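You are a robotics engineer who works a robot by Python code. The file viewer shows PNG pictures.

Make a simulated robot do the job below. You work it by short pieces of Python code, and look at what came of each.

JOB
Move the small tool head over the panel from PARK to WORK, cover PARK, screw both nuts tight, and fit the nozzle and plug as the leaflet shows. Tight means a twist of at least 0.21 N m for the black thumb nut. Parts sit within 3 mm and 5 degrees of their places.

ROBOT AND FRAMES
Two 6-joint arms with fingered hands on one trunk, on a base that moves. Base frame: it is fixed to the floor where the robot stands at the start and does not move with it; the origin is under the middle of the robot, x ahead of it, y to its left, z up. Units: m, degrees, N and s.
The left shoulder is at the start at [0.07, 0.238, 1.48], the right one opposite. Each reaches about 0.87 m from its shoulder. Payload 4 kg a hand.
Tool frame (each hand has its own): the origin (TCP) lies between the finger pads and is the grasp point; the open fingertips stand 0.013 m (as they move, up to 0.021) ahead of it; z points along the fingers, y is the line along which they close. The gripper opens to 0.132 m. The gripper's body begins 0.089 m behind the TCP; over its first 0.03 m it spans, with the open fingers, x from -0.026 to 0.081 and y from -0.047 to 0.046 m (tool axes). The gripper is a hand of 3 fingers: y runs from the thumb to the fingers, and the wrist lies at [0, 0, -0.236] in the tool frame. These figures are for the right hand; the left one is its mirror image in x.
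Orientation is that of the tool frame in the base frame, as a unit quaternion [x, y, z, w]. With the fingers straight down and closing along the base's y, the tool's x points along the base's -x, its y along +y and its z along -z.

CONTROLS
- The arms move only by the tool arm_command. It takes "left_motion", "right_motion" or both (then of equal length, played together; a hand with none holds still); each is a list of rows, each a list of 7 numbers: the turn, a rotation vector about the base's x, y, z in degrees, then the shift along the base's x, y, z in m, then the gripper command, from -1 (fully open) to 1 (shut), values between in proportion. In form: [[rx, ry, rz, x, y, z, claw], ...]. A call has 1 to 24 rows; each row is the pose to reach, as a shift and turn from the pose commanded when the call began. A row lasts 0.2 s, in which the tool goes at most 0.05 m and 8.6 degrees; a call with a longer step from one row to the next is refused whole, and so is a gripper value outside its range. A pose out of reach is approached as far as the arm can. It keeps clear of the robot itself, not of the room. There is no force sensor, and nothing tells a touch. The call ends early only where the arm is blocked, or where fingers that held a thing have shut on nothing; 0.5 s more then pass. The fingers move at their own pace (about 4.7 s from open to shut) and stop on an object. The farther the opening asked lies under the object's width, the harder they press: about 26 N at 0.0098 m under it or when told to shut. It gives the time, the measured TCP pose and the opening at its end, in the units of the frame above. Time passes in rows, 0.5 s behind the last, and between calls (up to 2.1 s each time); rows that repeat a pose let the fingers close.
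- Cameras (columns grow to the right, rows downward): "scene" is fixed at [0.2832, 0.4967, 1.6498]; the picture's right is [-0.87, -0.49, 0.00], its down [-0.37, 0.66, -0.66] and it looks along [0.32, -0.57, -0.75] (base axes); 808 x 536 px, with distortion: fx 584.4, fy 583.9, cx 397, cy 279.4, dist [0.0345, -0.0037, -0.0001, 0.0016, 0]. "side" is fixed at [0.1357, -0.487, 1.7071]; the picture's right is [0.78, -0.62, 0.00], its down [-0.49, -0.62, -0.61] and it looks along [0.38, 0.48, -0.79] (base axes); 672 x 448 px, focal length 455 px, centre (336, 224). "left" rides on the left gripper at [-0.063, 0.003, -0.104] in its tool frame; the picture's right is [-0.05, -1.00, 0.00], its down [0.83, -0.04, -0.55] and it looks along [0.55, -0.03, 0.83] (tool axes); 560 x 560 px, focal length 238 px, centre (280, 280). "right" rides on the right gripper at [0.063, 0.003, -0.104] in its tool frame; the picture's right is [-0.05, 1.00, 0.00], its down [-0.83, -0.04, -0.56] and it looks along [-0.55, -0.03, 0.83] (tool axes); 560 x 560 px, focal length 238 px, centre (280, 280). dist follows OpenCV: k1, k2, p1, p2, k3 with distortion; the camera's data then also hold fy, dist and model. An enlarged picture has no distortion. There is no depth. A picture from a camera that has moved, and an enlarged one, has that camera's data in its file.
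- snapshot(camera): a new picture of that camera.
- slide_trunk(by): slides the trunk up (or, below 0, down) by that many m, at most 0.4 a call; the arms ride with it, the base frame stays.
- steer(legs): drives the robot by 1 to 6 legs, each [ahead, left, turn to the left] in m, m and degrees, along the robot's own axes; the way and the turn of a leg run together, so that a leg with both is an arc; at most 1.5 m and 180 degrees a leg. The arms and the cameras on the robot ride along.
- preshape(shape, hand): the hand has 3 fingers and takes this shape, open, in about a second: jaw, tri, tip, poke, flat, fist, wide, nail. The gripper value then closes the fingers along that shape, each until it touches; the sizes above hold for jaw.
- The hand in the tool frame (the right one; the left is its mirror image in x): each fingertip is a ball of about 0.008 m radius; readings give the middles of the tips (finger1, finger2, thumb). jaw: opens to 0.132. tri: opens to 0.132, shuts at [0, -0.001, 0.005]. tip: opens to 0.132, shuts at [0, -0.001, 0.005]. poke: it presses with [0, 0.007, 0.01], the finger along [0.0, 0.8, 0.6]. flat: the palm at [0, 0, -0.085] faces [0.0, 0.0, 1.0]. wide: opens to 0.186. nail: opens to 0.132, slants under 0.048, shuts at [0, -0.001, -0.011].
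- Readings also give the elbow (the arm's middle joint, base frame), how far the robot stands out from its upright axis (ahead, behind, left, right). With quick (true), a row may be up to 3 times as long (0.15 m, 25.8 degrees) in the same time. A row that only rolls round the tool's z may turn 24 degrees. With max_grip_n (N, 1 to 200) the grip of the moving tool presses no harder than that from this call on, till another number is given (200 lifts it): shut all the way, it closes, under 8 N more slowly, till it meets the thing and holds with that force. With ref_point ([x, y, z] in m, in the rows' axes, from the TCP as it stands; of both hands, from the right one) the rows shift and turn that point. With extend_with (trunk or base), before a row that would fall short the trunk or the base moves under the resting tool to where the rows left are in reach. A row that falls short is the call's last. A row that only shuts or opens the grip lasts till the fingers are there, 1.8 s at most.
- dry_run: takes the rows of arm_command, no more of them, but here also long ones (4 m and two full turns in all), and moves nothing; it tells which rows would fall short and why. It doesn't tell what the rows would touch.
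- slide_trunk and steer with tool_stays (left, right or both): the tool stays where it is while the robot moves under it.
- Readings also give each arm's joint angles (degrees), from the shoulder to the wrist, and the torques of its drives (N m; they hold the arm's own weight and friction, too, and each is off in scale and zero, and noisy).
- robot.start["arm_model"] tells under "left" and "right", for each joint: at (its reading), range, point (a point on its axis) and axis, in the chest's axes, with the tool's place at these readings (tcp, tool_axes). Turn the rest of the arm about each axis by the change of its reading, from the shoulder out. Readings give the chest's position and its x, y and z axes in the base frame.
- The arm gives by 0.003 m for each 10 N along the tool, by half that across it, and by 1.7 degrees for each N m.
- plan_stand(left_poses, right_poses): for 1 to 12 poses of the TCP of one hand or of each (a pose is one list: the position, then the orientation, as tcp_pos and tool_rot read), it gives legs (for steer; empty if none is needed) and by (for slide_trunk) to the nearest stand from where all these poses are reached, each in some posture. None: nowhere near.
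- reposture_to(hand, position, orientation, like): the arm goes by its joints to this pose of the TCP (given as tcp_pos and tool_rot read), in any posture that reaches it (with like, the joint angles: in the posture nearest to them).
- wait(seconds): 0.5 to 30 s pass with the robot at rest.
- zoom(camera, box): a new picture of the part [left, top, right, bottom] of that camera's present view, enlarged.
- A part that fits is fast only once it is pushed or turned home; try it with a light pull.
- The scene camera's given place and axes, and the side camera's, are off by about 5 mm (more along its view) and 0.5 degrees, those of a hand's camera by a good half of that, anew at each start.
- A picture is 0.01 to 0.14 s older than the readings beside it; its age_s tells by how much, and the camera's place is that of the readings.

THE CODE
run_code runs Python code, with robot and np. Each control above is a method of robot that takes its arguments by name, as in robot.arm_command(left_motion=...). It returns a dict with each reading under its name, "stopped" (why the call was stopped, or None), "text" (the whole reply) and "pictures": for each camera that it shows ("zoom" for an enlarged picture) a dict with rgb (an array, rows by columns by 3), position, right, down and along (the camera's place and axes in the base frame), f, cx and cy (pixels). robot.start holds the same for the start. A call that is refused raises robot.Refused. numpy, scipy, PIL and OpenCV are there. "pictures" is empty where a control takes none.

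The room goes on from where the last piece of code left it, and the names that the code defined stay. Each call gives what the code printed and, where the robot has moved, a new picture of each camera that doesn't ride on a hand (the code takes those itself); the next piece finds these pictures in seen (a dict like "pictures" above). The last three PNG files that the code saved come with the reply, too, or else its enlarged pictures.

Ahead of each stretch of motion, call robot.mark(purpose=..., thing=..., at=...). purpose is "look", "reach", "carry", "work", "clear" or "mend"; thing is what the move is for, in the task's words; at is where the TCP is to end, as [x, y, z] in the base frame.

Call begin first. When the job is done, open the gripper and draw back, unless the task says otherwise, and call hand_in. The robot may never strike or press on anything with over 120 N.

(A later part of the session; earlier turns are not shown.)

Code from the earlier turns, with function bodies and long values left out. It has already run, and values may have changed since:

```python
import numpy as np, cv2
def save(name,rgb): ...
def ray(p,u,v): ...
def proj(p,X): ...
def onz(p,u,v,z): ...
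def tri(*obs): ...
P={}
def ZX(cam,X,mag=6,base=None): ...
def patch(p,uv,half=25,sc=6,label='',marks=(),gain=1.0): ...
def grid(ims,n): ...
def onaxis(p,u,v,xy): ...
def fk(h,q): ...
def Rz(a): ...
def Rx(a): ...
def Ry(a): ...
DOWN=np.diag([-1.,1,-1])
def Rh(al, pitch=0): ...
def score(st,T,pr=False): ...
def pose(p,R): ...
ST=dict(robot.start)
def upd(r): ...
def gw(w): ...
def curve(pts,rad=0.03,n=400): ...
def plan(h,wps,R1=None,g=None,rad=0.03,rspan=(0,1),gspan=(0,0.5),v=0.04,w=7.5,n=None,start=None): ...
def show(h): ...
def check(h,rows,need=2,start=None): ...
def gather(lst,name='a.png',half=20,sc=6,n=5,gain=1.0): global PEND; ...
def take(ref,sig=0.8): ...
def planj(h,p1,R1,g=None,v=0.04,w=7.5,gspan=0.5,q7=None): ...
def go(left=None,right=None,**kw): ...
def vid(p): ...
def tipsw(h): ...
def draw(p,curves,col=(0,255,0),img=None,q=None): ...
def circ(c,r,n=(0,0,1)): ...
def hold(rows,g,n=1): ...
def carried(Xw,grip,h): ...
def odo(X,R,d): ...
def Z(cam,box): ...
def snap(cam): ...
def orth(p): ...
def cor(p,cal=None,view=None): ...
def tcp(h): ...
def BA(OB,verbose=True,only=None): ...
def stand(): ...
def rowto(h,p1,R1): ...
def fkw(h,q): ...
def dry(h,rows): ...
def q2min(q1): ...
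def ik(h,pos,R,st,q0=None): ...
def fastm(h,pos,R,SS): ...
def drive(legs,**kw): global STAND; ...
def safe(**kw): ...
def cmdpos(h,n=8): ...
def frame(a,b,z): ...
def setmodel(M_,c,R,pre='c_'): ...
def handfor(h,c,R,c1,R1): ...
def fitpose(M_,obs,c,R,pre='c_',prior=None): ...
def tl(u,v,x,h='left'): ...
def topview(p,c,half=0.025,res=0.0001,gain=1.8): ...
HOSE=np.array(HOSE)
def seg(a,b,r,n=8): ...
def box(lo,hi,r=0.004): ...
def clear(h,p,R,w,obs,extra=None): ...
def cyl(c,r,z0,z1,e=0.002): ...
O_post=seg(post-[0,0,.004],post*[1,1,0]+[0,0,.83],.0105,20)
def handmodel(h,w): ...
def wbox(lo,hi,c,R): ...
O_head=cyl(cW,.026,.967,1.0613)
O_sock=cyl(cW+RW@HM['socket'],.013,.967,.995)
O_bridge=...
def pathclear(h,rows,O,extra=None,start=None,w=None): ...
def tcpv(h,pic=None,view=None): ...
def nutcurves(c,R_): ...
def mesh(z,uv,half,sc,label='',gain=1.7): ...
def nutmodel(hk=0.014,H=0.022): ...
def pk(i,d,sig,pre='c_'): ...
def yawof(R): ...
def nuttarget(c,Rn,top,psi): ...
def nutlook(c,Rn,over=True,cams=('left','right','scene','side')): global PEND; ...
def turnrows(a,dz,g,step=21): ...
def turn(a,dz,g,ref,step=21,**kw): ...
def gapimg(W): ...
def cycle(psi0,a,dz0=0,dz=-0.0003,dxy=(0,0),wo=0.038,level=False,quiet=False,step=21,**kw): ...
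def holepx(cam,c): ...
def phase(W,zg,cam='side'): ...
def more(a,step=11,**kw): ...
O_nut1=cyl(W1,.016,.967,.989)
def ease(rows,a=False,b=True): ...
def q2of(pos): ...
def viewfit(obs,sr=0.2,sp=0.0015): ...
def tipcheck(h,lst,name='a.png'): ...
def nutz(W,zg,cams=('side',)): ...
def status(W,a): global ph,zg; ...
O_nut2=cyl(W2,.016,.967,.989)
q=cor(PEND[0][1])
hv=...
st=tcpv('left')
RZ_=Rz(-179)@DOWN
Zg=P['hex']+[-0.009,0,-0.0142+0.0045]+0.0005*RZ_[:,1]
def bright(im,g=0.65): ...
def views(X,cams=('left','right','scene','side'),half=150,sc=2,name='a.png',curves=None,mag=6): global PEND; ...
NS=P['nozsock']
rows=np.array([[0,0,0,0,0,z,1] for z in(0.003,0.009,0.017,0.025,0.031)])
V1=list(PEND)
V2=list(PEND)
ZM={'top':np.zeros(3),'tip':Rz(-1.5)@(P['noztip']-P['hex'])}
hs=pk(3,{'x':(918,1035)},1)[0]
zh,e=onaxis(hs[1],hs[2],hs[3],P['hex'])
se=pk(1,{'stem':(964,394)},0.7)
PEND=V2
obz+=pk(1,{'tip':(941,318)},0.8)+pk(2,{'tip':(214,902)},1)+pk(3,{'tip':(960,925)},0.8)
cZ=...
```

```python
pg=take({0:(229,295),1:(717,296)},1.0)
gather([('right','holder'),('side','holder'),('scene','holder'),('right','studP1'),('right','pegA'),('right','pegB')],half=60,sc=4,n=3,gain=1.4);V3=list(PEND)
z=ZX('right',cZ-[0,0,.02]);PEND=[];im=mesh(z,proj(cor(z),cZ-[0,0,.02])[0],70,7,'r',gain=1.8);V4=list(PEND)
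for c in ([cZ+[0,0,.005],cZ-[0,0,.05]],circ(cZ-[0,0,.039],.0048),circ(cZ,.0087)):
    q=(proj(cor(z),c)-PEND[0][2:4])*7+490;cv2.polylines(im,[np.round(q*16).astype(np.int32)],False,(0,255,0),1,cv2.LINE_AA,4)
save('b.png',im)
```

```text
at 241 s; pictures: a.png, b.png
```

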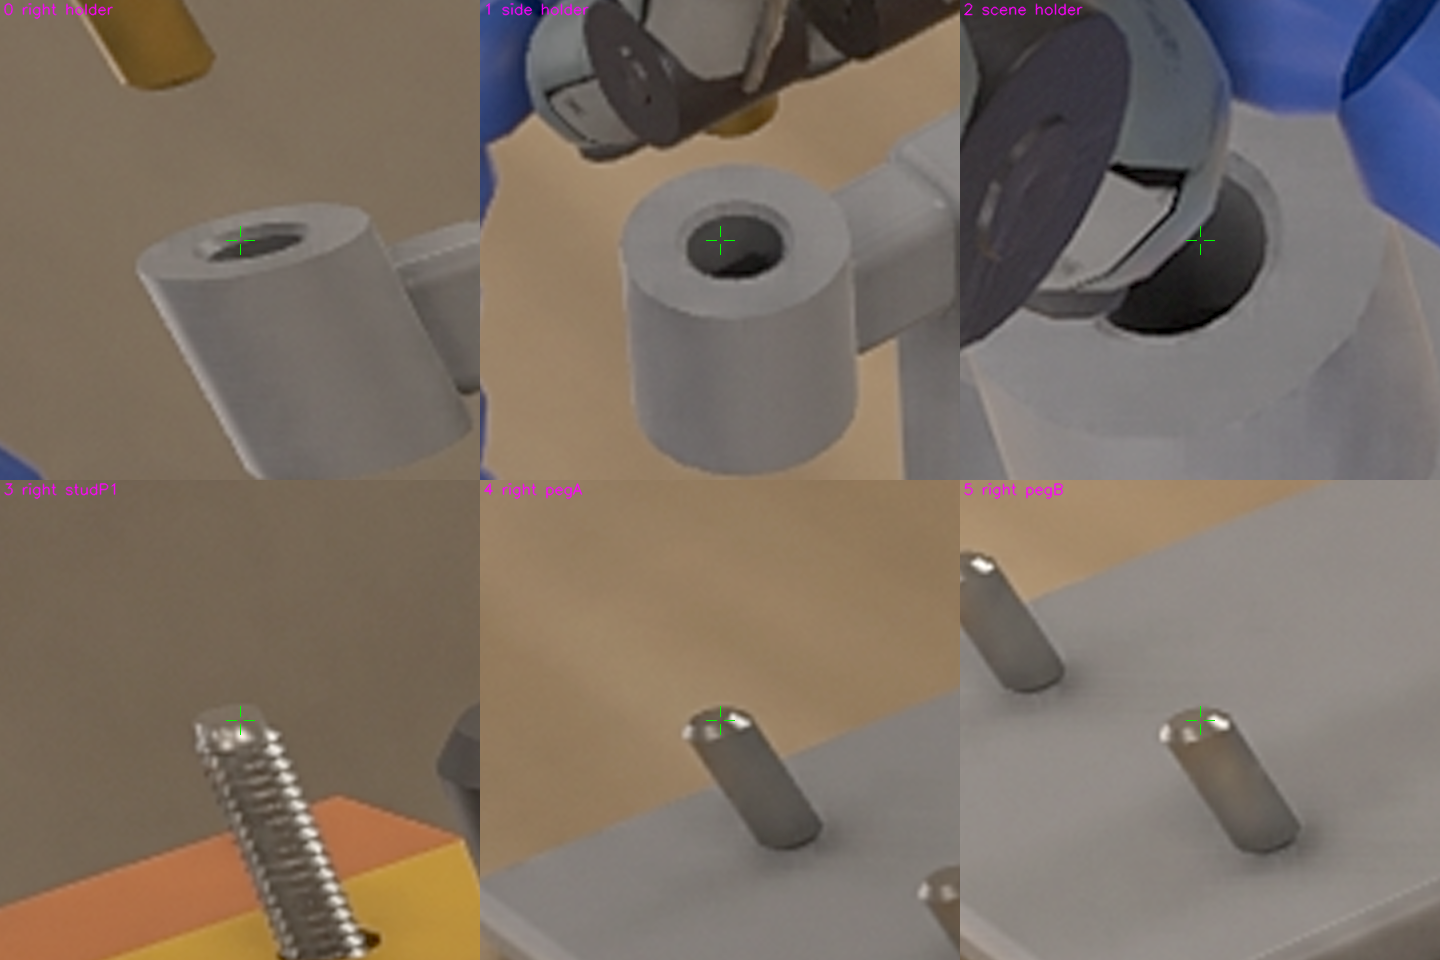

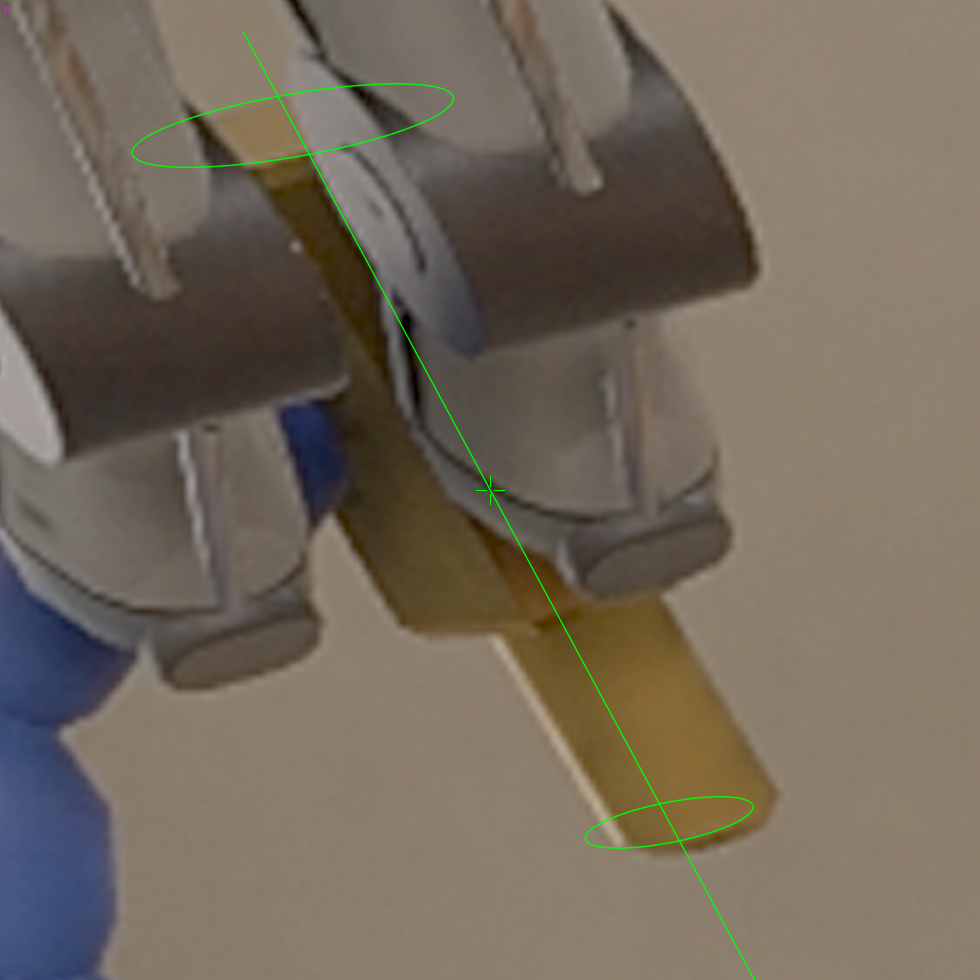

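```python
PEND=V3;o=take({0:(253,242),1:(736,240),2:(1180,242),3:(233,715),4:(718,719),5:(1196,720)},0.6)
P['holder'],e=tri(*[(cor(x[1]),x[2],x[3]) for x in o[1:3]]);print(P['holder']-P['hex'],e)
obz2=[x for x in obz if x[0]!='holder']+[o[0]]+o[3:]+pg
z=V4[0];se=[['c_stem',z[1],z[2]+(700-490)/7,z[3]+(820-490)/7,0.5]]
ZM['stem']=np.array([0,0,-0.039])
for t in(2.5,3.0,3.5):
    ZM['tip']=Ry(t)@Rz(-1.5)@(P['noztip']-P['hex']);print(t);cZ,RZo=fitpose(ZM,obz2+se,cZ,Ry(-3))
```

```text
[ 0.0018  0.0001 -0.0264] [0.0003, 0.0003]
2.5
res [-1.3  0.7  2.  -0.   1.3  0.7  0.5 -0.3 -1.5 -0.3 -1.2 -1.4 -1.6 -0.7
  2.7  1.1  0.4  0.5  0.3 -0.3  1.   0.5  0.1 -0.2 -0.9 -0.4  0.1 -0.8
  0.4  0.  -0.1  0.2 -1.1  0.4  0.5  0.6  1.  -0.3 -3.  -1.6 -0.6 -0.1
  0.5  0.1 -0.2  0.1] 
sd [0.0002 0.0002 0.0002 0.1181 0.118  0.3646] 
pose [0.6053 0.2374 1.0022] [-0.4057 -2.0098  0.6306]
3.0
res [-1.2  0.4  2.  -0.2  1.3  0.8  0.5  0.1 -1.5 -0.2 -1.2 -1.6 -1.4 -0.5
  2.5  1.1  0.6  0.6  0.1 -0.4  0.7  0.6 -0.1 -0.2 -1.  -0.1  0.1 -0.7
  0.3  0.1 -0.1  0.2 -0.4 -0.1  0.3  0.5  0.9 -0.3 -3.2 -1.7 -0.7 -0.1
  0.7  0.  -0.1 -0. ] 
sd [0.0002 0.0002 0.0002 0.1182 0.118  0.3648] 
pose [0.6053 0.2374 1.0022] [-0.4187 -2.5137  0.6304]
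3.5
res [-1.2  0.   1.9 -0.4  1.3  1.   0.5  0.4 -1.5 -0.  -1.1 -1.8 -1.2 -0.3
  2.3  1.1  0.8  0.6 -0.1 -0.4  0.4  0.8 -0.4 -0.1 -1.1  0.1  0.  -0.5
  0.3  0.1 -0.1  0.2  0.2 -0.6  0.1  0.5  0.8 -0.2 -3.3 -1.9 -0.7 -0.
  0.8 -0.  -0.1 -0.1] 
sd [0.0002 0.0002 0.0002 0.1184 0.118  0.365 ] 
pose [0.6052 0.2375 1.0023] [-0.4315 -3.0177  0.6316]
at 241 s; pictures: none, as the robot has not moved
```

```python
ZM['tip']=Ry(3.3)@Rz(-1.5)@(P['noztip']-P['hex']);cZ,RZo=fitpose(ZM,obz2+se,cZ,Ry(-3));setmodel(ZM,cZ,RZo)
viewfit(pg+[x for x in obz2 if x[0].startswith('c_h')],sp=0.003);pv,Rv=tcpv('left');ZT=Rv.T@(cZ-pv);ZR=Rv.T@RZo;print(ZT)
RZW=Rz(1.5);R1_=RZW@ZR.T;p1=NS+[0,0,0.045]-R1_@ZT;print(p1)
HL=np.array([Ry(3.3)@Rz(-1.5)@(x-P['hex']) for x in list(HOSE)+[P['noztip']]])
NOZ=np.array(sum([seg(a,b,.0075,3) for a,b in zip(HL,HL[1:-1])],[])+seg(HL[-2],HL[-1],.004,4)+seg([0,0,-.008],[0,0,-.018],.009,3)+seg([0,0,-.026],[0,0,-.0355],.0045,3));ext=NOZ.copy();ext[:,:3]=NOZ[:,:3]@ZR.T+ZT
rows=ease(plan('left',[pv+[-0.012,-0.06,0.016],[0.584,-0.08,1.027],p1+[-0.002,0.03,0.006],p1],R1_,None,rad=[0.04,0.05,0.02],v=0.042,rspan=(0.0,0.7),start=(pv,Rv)))
assert safe(left=rows) and check('left',rows,2)
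assert pathclear('left',rows,O_post+cyl(P['holder'],.013,.925,.9455)+O_bridge+O_head+O_sock+O_nut1+O_nut2,extra=ext,w=0.017,start=(pv,Rv))>=4
robot.mark(purpose='carry',thing='nozzle',at=(p1-[0,0,0.019]).tolist());go(left=rows)
p,R=tcp('left');cZ=p+R@ZT;RZo=R@ZR;setmodel(ZM,cZ,RZo)
def nozcurves(): return [np.array([cZ,P['c_stem']]),circ(P['c_stem'],.0048),circ(NS,.006),np.array([P[f'c_h{k%6}'] for k in range(7)])]
views(cZ-[0,0,0.02],curves=nozcurves());V1=list(PEND);views(P['c_tip'],cams=('right','right','scene','side'),half=100,sc=3,name='b.png');V2=list(PEND)
```

```text
res [-1.2  0.2  1.9 -0.3  1.3  0.9  0.5  0.3 -1.5 -0.1 -1.1 -1.7 -1.3 -0.4
  2.4  1.1  0.7  0.6 -0.  -0.4  0.5  0.7 -0.3 -0.1 -1.  -0.   0.1 -0.5
  0.3  0.1 -0.1  0.2 -0.1 -0.4  0.2  0.5  0.9 -0.2 -3.2 -1.8 -0.7 -0.
  0.7 -0.  -0.1 -0.1] 
sd [0.0002 0.0002 0.0002 0.1183 0.118  0.3649] 
pose [0.6052 0.2375 1.0023] [-0.4265 -2.8161  0.631 ]
viewfit [-0.1  0.1  0.2  0.1 -1.2  0.9  1.5  0.1  0.8  0.7  0.6 -0.3 -1.  -0.3
 -0.6 -1.3 -1.   0.4  0.6 -0.1 -1.1 -0.8]
[ 0.0101 -0.001  -0.0084]
[ 0.5901 -0.2348  1.032 ]
left 14 margins [41, 37, 31, 25, 19, 13, 9, 6, 4, 4, 4, 6, 6, 6] [  28.   -6.    0.   77.   -4. -108.  -62.]
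left 14 margins [41, 37, 31, 25, 19, 13, 9, 6, 4, 4, 4, 6, 6, 6] [  28.   -6.    0.   77.   -4. -108.  -62.]
clear mm [23, 50, 35, 32, 32, 35, 37, 40, 42, 39, 22, 11, 6, 5]
left [ 0.5917 -0.2342  1.0321] z [-0.04    0.0034 -0.9992] y [ 0.0337 -0.9994 -0.0047] w 0.0107 q [27.1, -5.7, 0.0, 79.3, -4.4, -108.4, -62.6] tau [19.34, -0.97, -0.1, 6.63, 0.15, -0.07, -0.05] tips [[-0.0124, 0.0118, 0.0058], [0.0113, 0.014, 0.0053], [-0.0004, -0.0138, 0.005]]
at 245 s; pictures: scene, side, a.png, b.png
```

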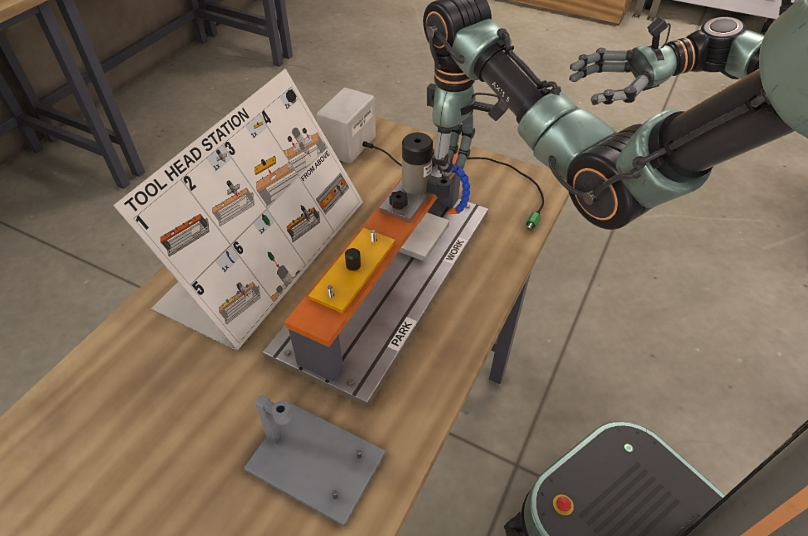

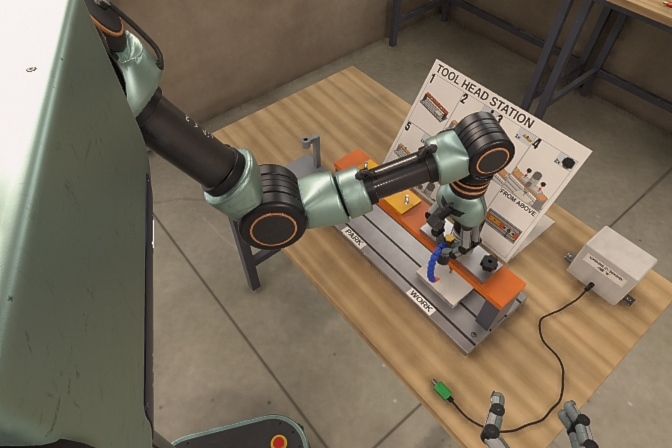

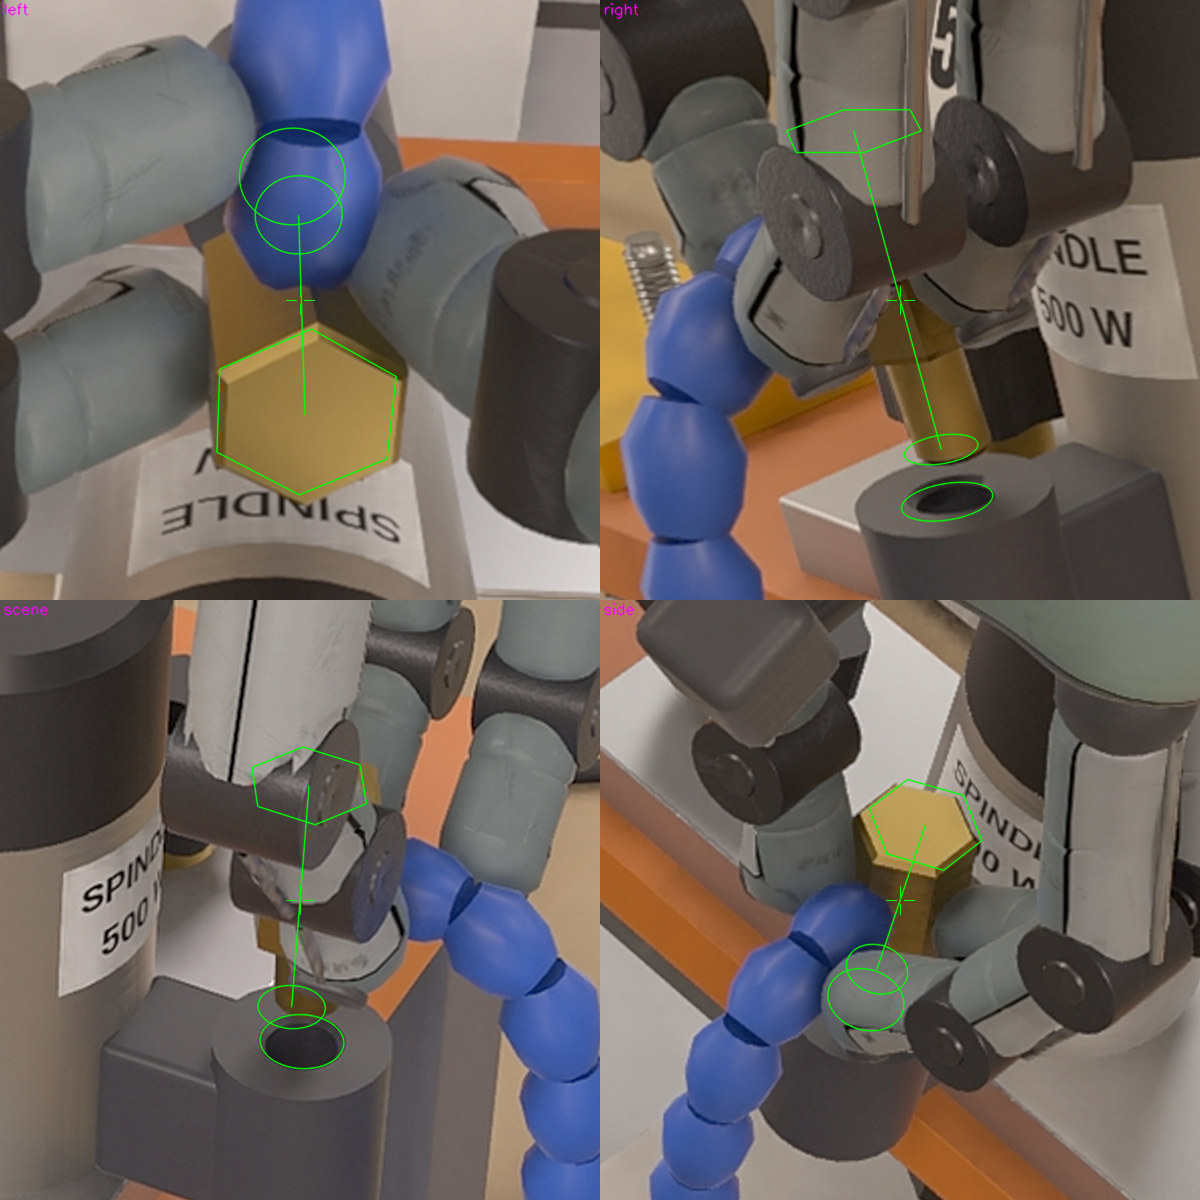

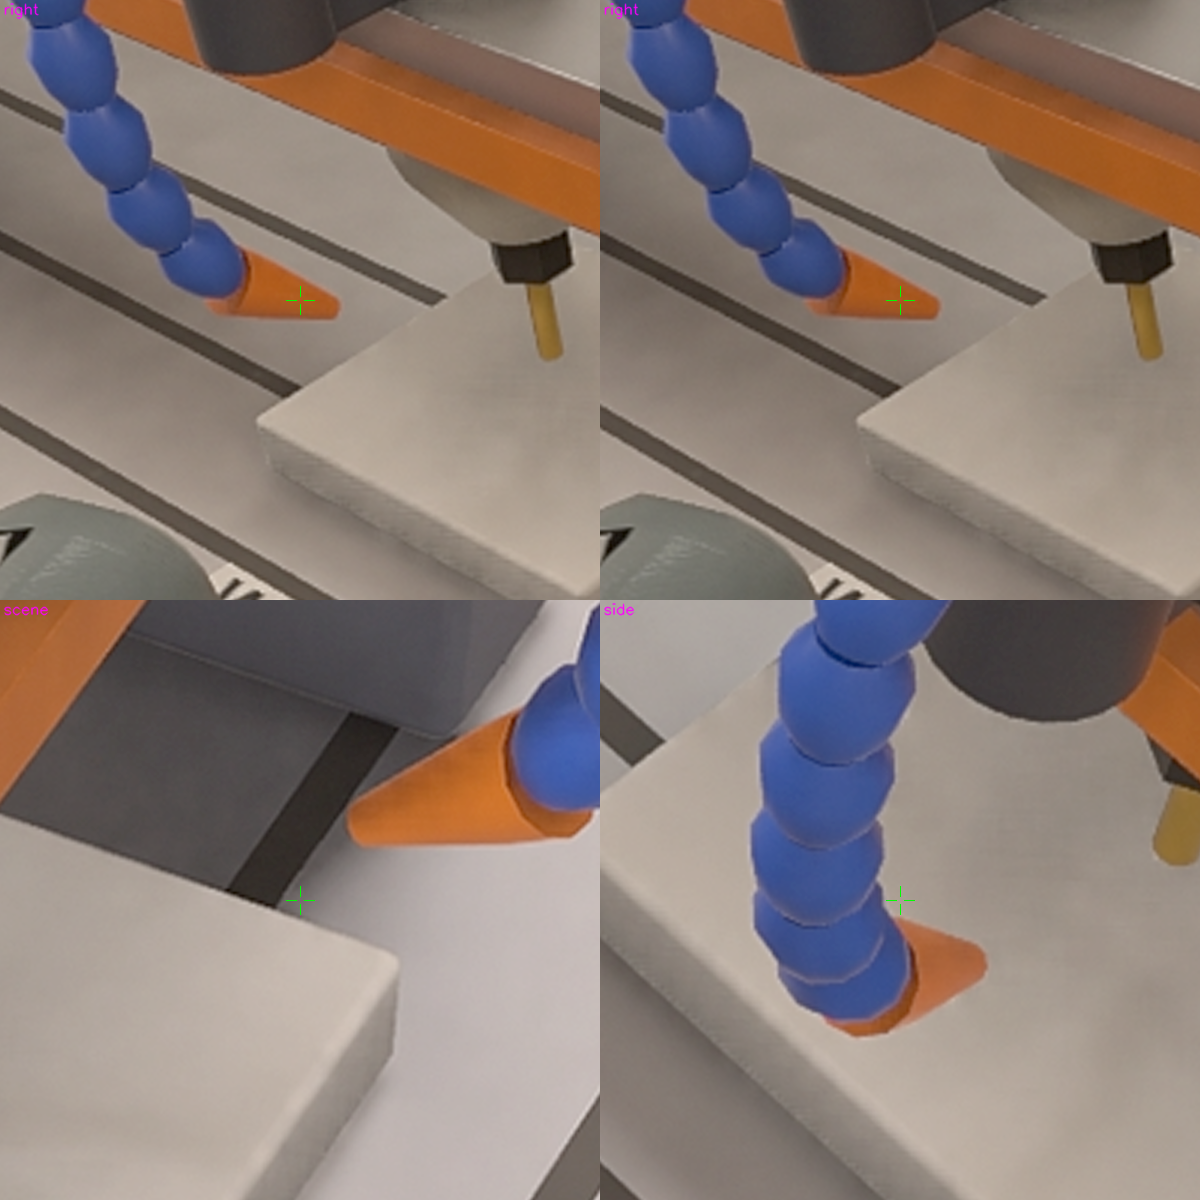

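```python
PEND=V1;obz=pk(0,{'h3':(319,338),'h2':(398,385),'h1':(391,464),'h0':(306,503),'h5':(226,461),'h4':(228,382)},0.8)+pk(3,{'top':(920,826)},0.7)+pk(1,{'stem':(953,447)},0.7)+pk(1,{'nozsock':(954,494)},0.5,'')
PEND=V2;obz+=pk(1,{'tip':(937,308)},0.8)+pk(2,{'tip':(355,827)},1)+pk(3,{'tip':(982,966)},0.8)
cZ,RZo=fitpose(ZM,obz,cZ,RZo);setmodel(ZM,cZ,RZo);print(P['c_stem']-NS)
p1,R1_=handfor('left',cZ,RZo,NS+[0,0,0.0435],RZW);rows=plan('left',[p1],R1_,None,w=2);print(rows,safe(left=rows))
p,R=tcp('left');ZT=R.T@(cZ-p);ZR=R.T@RZo
print([round(1000*clear('left',p1+[0,0,dz],R1_,.011,O_head),1) for dz in(0,-0.018)],clear('left',p1+[0,0,-0.0175],R1_,.011,O_sock))
```

```text
res [ 0.2 -0.   2.3 -2.1  0.2 -0.3 -1.1  0.2 -1.7  2.3 -0.1 -0.3 -1.  -0.1
  1.9 -0.8 -1.7  0.4  1.   1.1 -0.6 -1.1 -2.5  0.4  0.6 -0.3 -0.2 -0.3
 -1.9 -2.3 -0.5 -0.3 -0.5 -0.2  0.4 -0.4] 
sd [0.0003 0.0002 0.0002 0.1532 0.1473 0.4449] 
pose [ 0.6007 -0.2327  1.0407] [-5.2884 -0.5847  0.9335]
[ 0.0007 -0.0029  0.0069]
left 4 margins [5, 5, 4, 4] [  29.   -8.    0.   74.  -11. -109.  -62.]
[[ 0.8791  0.1161  0.0988 -0.0001 -0.     -0.0004  1.    ]
 [ 2.6374  0.3482  0.2965 -0.0002 -0.     -0.0011  1.    ]
 [ 4.3956  0.5804  0.4942 -0.0003 -0.     -0.0018  1.    ]
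 [ 5.2748  0.6965  0.593  -0.0003 -0.     -0.0022  1.    ]] True
[np.float64(17.6), np.float64(17.4)] 0.0027193261696469503
at 245 s; pictures: scene, side
```

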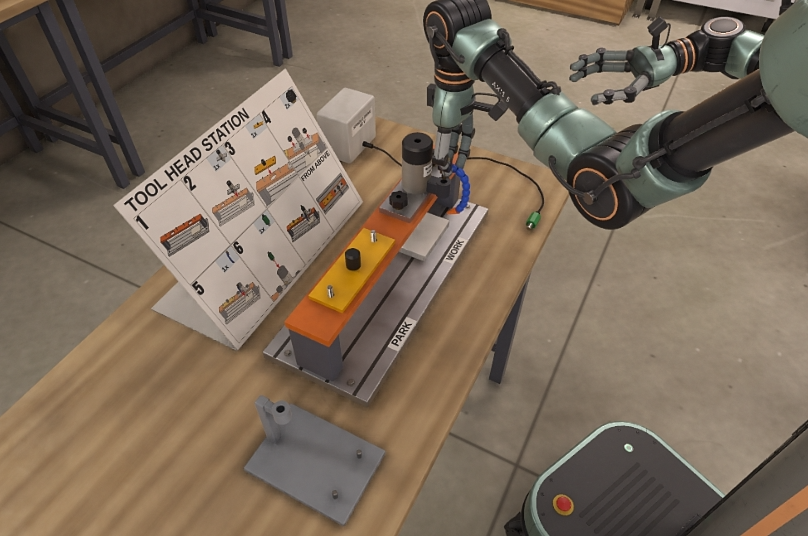

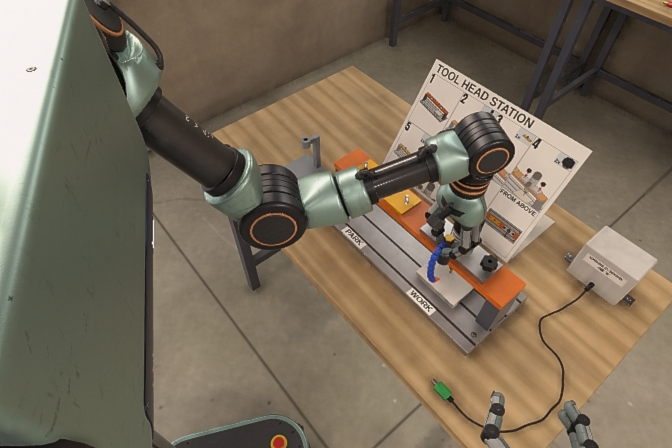

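```python
robot.mark(purpose='carry',thing='nozzle',at=(p1-[0,0,0.0175]).tolist());go(left=rows)
cZ=NS+[0,0,0.0435];RZo=RZW;setmodel(ZM,cZ,RZo)
views(cZ-[0,0,0.025],curves=nozcurves(),half=100,sc=3);V1=list(PEND);views(P['c_tip'],cams=('right','right','scene','side'),half=100,sc=3,name='b.png');V2=list(PEND)
```

```text
left [ 0.5906 -0.2327  1.0303] z [-0.0558  0.0948 -0.9939] y [ 0.0392 -0.9945 -0.097 ] w 0.0107 q [29.2, -7.8, 0.0, 75.0, -10.6, -109.4, -62.3] tau [20.73, -1.64, 0.03, 6.46, -0.1, -0.12, 0.03] tips [[-0.0124, 0.0118, 0.0058], [0.0113, 0.014, 0.0053], [-0.0004, -0.0138, 0.005]]
at 246 s; pictures: scene, side, a.png, b.png
```

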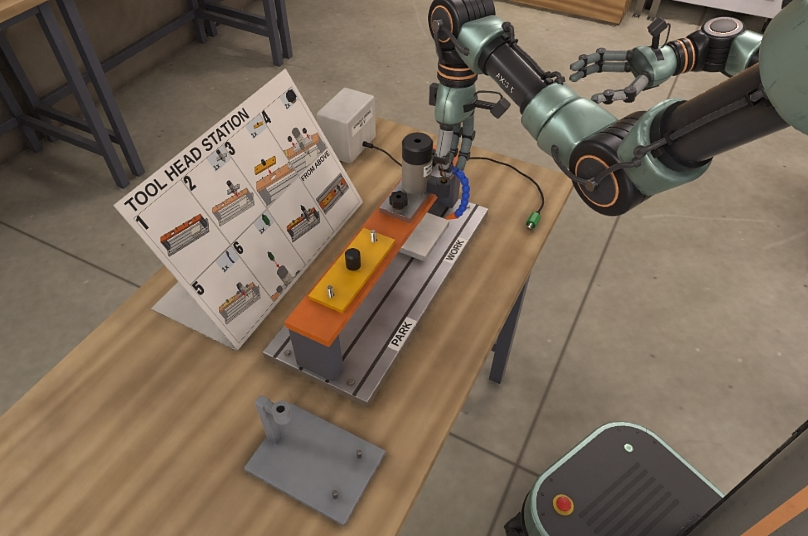

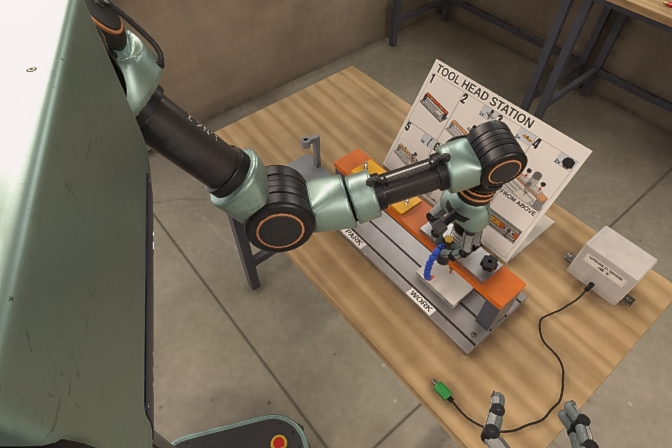

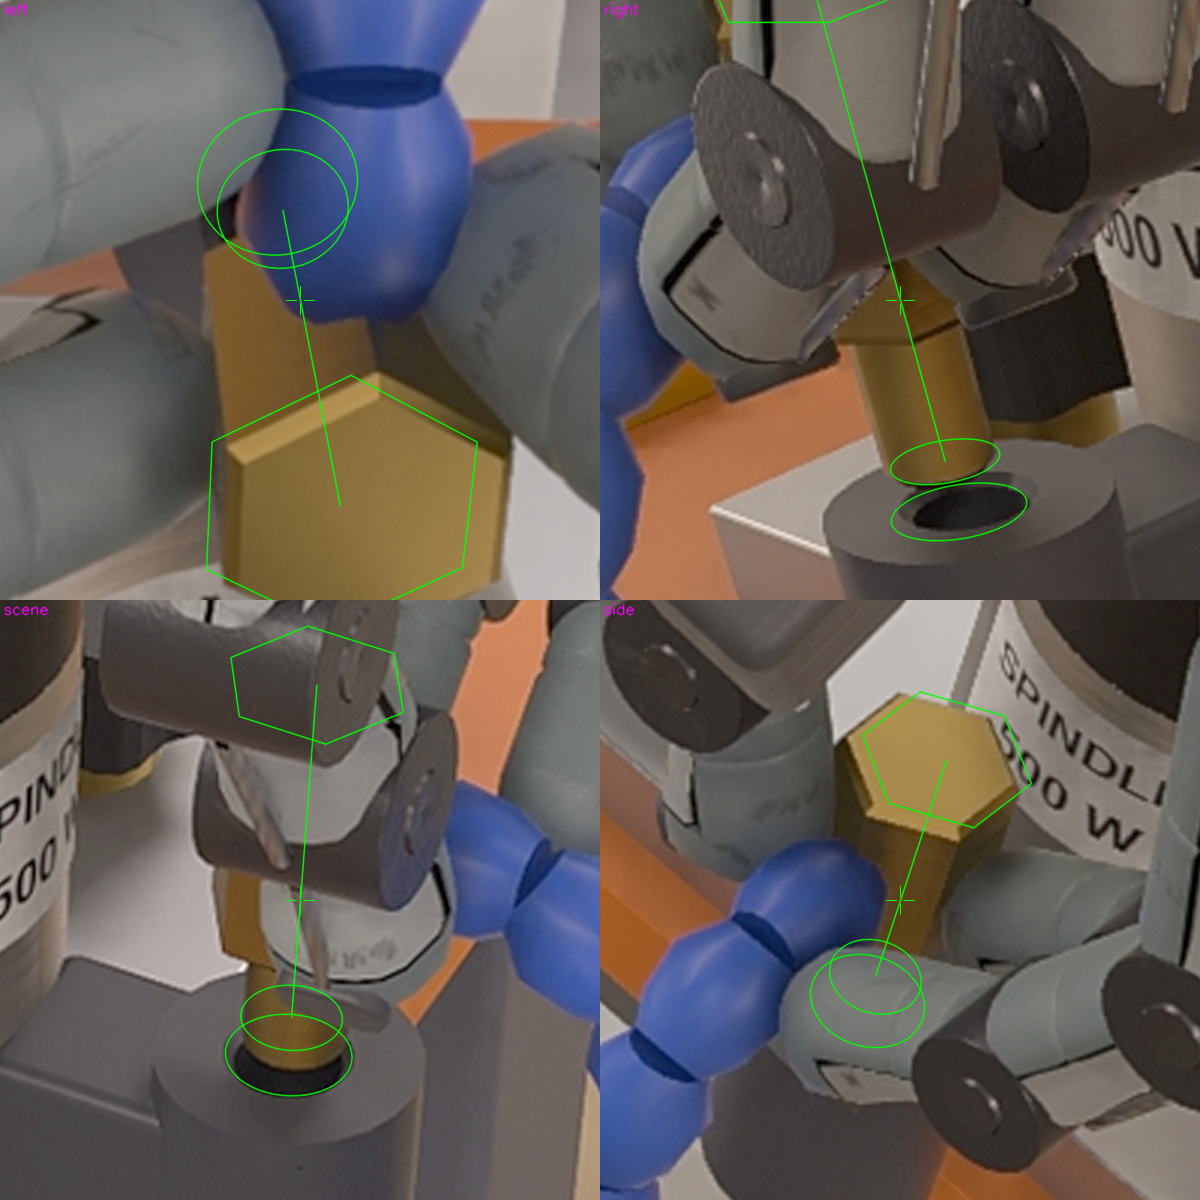

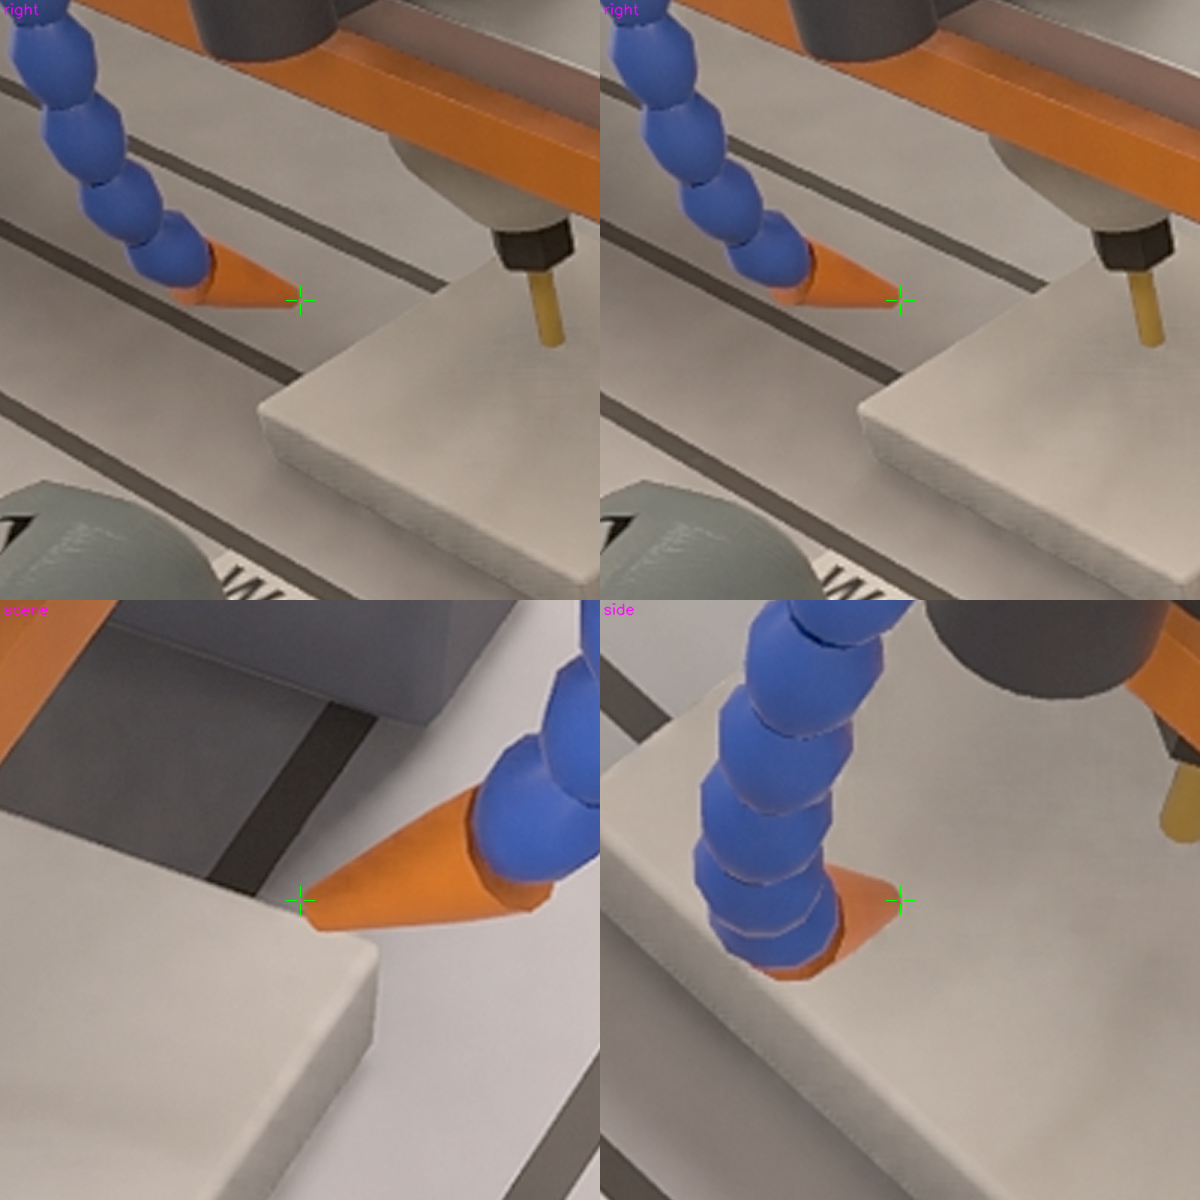

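```python
PEND=V1;obz=pk(0,{'h3':(380,398),'h2':(499,468),'h1':(487,586),'h5':(240,583),'h4':(243,464)},1.2)+pk(3,{'top':(932,759)},0.6)+pk(1,{'stem':(938,466)},0.5)+pk(1,{'nozsock':(970,502)},0.4,'')+pk(2,{'stem':(293,1032)},0.6)
PEND=V2;obz+=pk(1,{'tip':(897,297)},1)+pk(2,{'tip':(311,912)},1.2)+pk(3,{'tip':(895,901)},1)
cZ,RZo=fitpose(ZM,obz,cZ,RZo);setmodel(ZM,cZ,RZo);d=NS-P['c_stem'];print(d);assert np.linalg.norm(d[:2])<0.003
rows=np.array([[0,0,0,d[0]*.85,d[1]*.85,-z,1] for z in(0.0008,0.003,0.006,0.009)]);assert safe(left=rows)
robot.mark(purpose='carry',thing='nozzle',at=(p1-[0,0,0.0175]).tolist());go(left=rows,max_grip_n=26)
cZ=cZ+[d[0],d[1],-0.009];setmodel(ZM,cZ,RZo)
views(cZ-[0,0,0.02],curves=nozcurves(),half=100,sc=3);V1=list(PEND);print(cZ)
```

```text
res [ 0.1 -0.2  1.4 -1.4  0.1  0.1 -1.5  1.3 -0.2 -0.4 -1.1  0.1  2.  -1.9
 -1.7  1.3  0.7  0.6  0.7  1.3 -1.1  0.2 -2.2  1.5  0.9 -0.2 -0.1 -0.3
 -2.5 -1.  -0.4 -0.4 -0.3 -0.3  0.3 -0.4] 
sd [0.0002 0.0002 0.0001 0.1619 0.1524 0.7189] 
pose [ 0.5997 -0.2321  1.0377] [-0.3645  0.1583  1.1303]
[ 0.0009 -0.0011 -0.0037]
left 4 margins [4, 4, 4, 4] [  29.   -8.    0.   73.  -11. -108.  -62.]
left [ 0.592  -0.2349  1.0205] z [-0.0558  0.0928 -0.9941] y [ 0.0392 -0.9947 -0.0951] w 0.0104 q [29.2, -7.7, 0.0, 73.3, -10.4, -107.7, -62.0] tau [20.91, -1.23, -0.11, 6.37, 0.05, -0.04, 0.02] tips [[-0.0124, 0.0118, 0.0058], [0.0113, 0.014, 0.0053], [0.0004, -0.013, 0.0036]]
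[ 0.6006 -0.2332  1.0287]
at 247 s; pictures: scene, side, a.png
```

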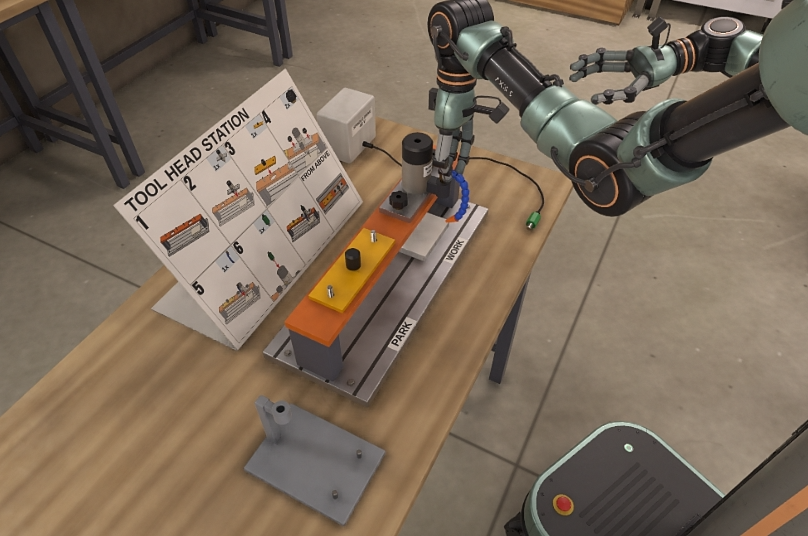

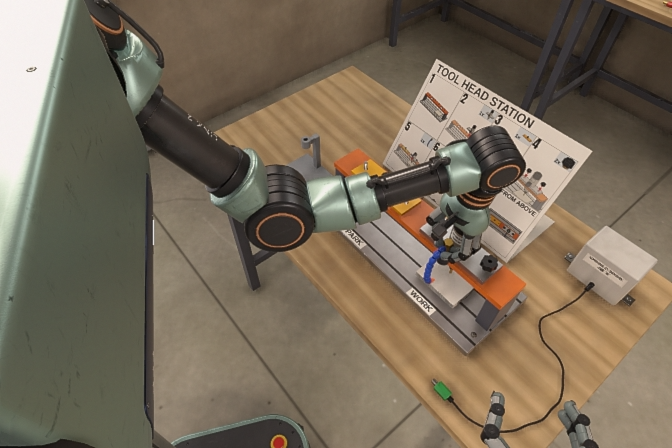

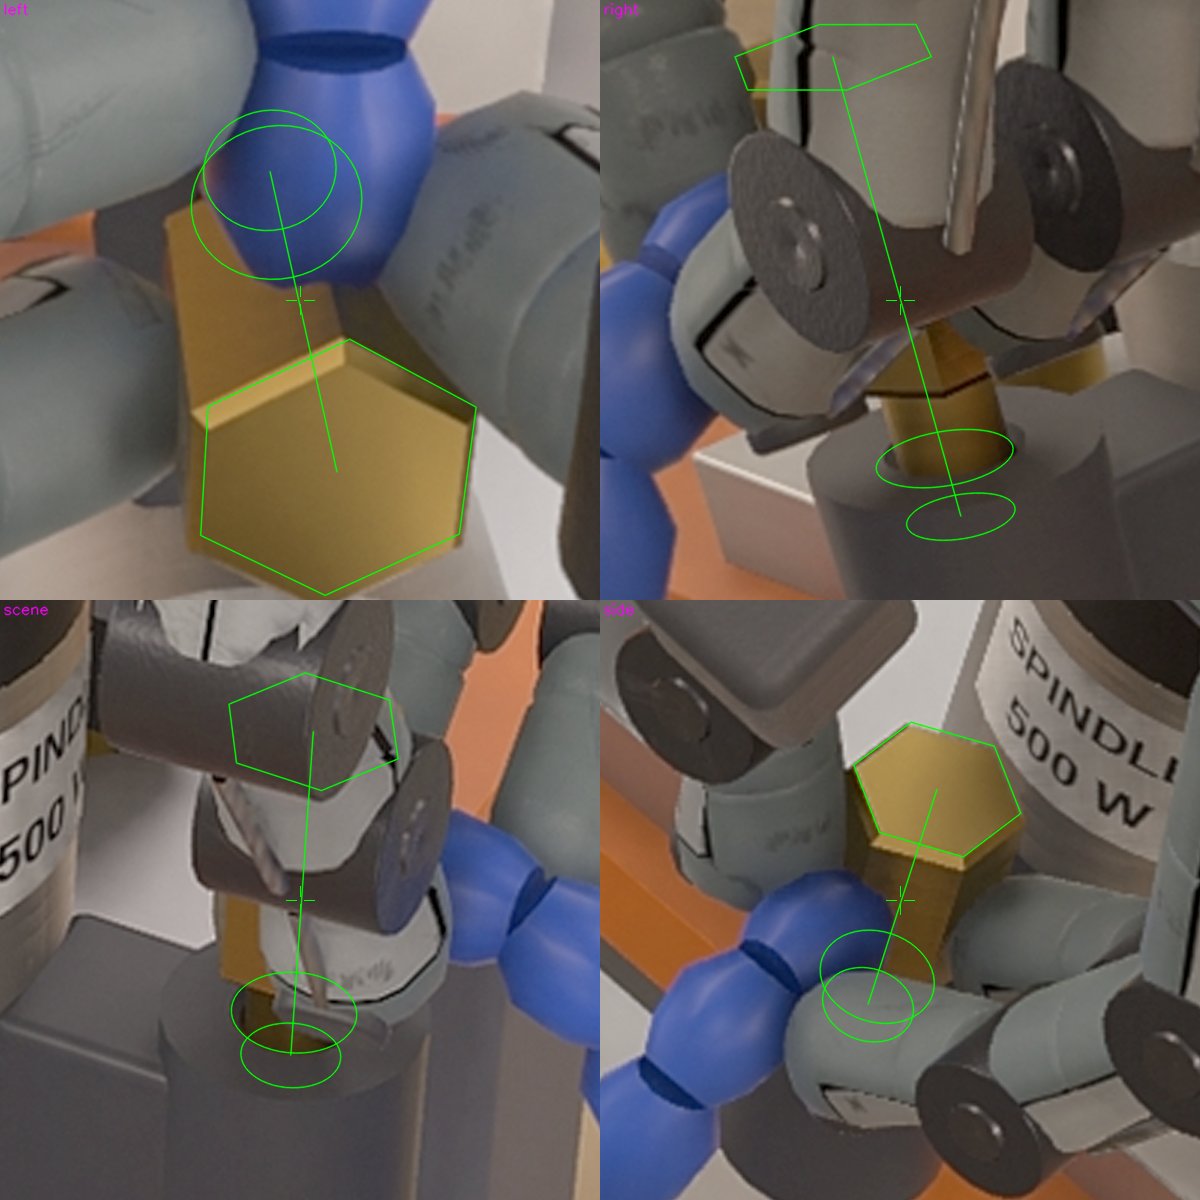

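```python
def force(h,tau0):
    q=ST[h+'_joint angles'];x,Rc,pp,ax=fk(h,q);J=np.cross(ax,x-pp);i=[0,1,3,4,5];w=1/np.array([.7,.3,.25,.1,.1])
    F=np.linalg.lstsq(J[i]*w[:,None],(np.array(ST[h+'_joint torques'])-tau0)[i]*w,rcond=None)[0];F=Rz(stand()[2])@F;print('force by hand',F.round(1));return F
TAU0=np.array([20.8,-1.4,0,6.45,0,-0.08,0])
robot.mark(purpose='work',thing='nozzle',at=(p1-[0,0,0.0175]).tolist())
rows=np.array([[0,0,0,0,0,-z,1] for z in(0.003,0.006,0.009,0.0115)]);assert safe(left=rows);go(left=rows);force('left',TAU0)
cZ=NS+[0,0,0.026];RZo=RZW;setmodel(ZM,cZ,RZo);views(cZ-[0,0,0.015],curves=nozcurves()[2:],half=100,sc=3)
```

```text
left 4 margins [4, 4, 4, 4] [  29.   -8.    0.   71.  -10. -105.  -62.]
left [ 0.5927 -0.2335  1.0129] z [-0.0538  0.0928 -0.9942] y [ 0.0393 -0.9947 -0.095 ] w 0.0107 q [29.1, -7.5, 0.0, 71.9, -10.1, -106.1, -61.8] tau [14.84, -0.67, -0.03, 3.6, 0.0, 0.18, -0.03] tips [[-0.0124, 0.0118, 0.0058], [0.0113, 0.014, 0.0053], [0.0004, -0.013, 0.0036]]
force by hand [  0.4   0.4 -10.6]
at 249 s; pictures: scene, side, a.png
```

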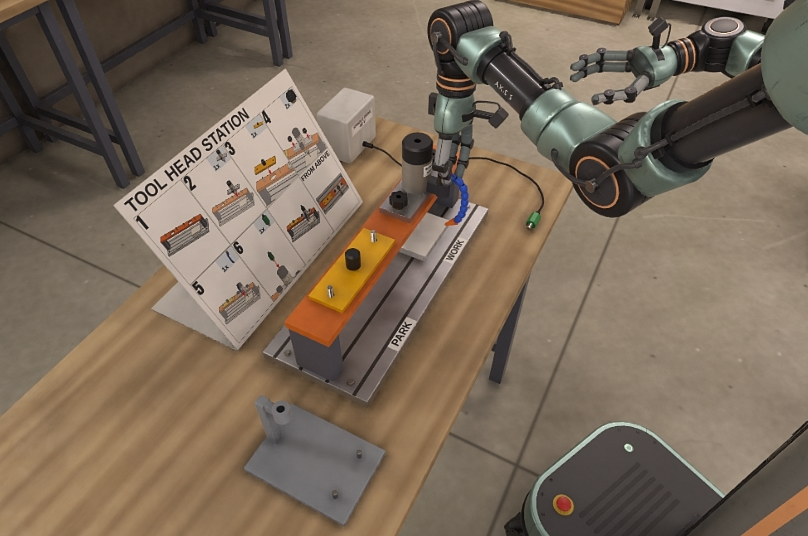

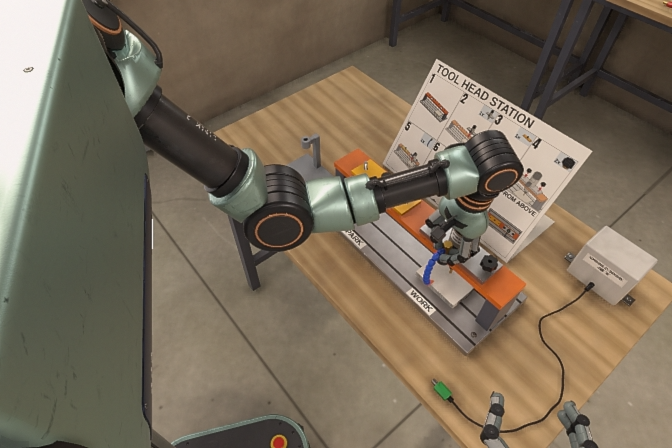

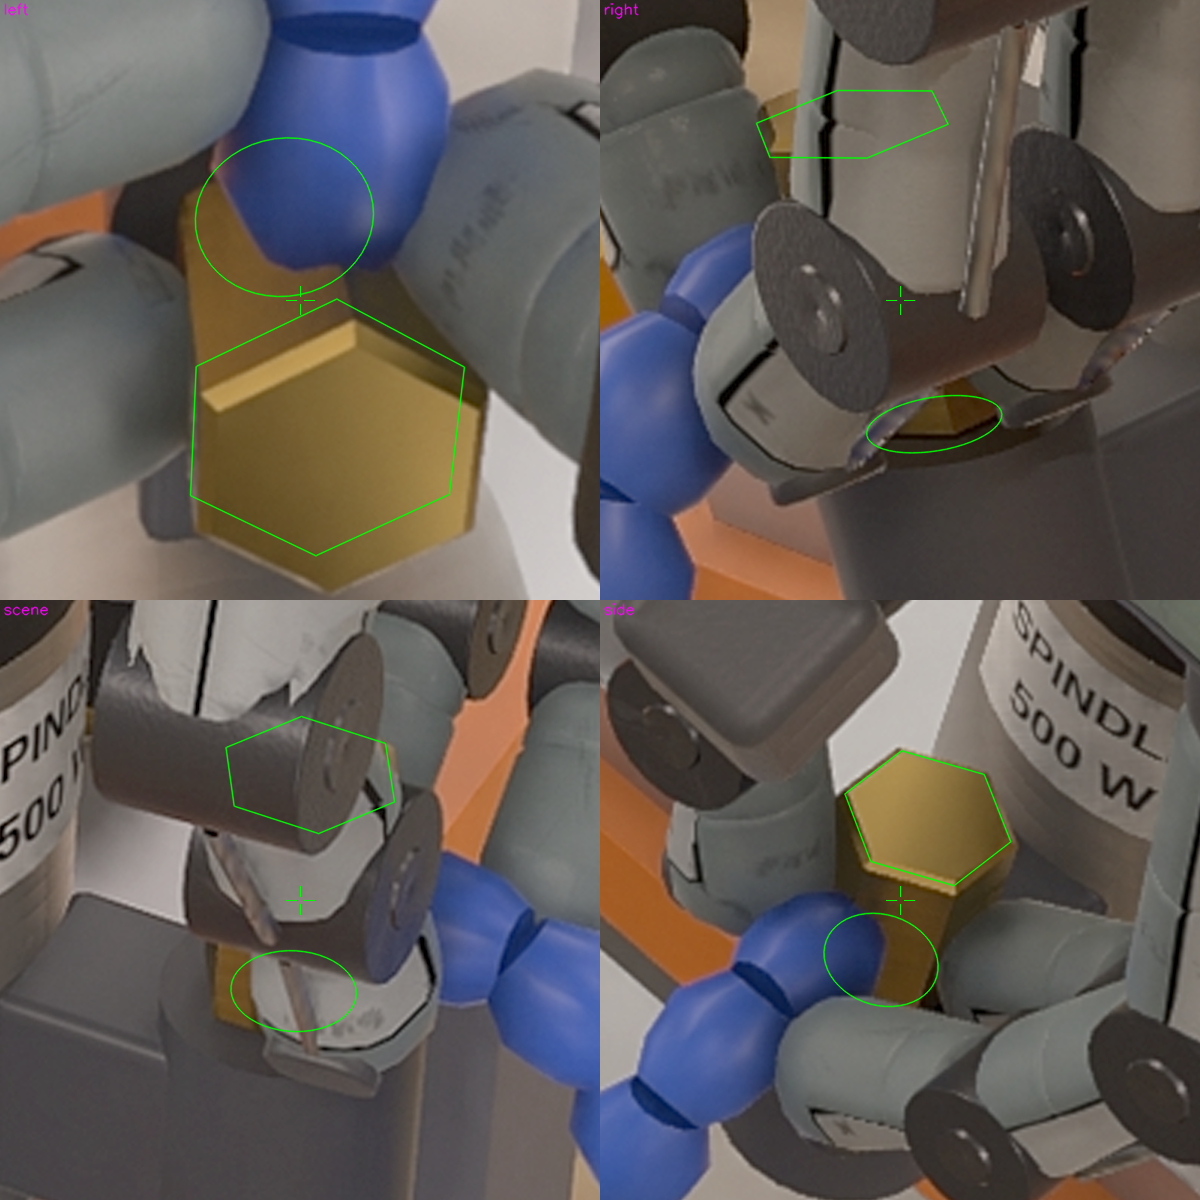

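```python
A0=[x[1] for x in PEND]
robot.mark(purpose='work',thing='nozzle',at=tcp('left')[0].tolist())
go(left=np.array([[0,0,0,0,0,z,1] for z in(0.003,0.0052)]));force('left',TAU0)
views(cZ-[0,0,0.015],curves=nozcurves()[2:],half=100,sc=3)
```

```text
left [ 0.5904 -0.2353  1.0128] z [-0.0558  0.0928 -0.9941] y [ 0.0392 -0.9947 -0.0951] w 0.0107 q [28.9, -7.6, 0.0, 72.6, -10.3, -106.6, -61.9] tau [18.33, -1.45, -0.01, 6.39, -0.24, -0.59, -0.02] tips [[-0.0124, 0.0118, 0.0058], [0.0113, 0.014, 0.0053], [0.0004, -0.013, 0.0036]]
force by hand [-1.8  1.5  0.3]
at 249 s; pictures: scene, side, a.png
```

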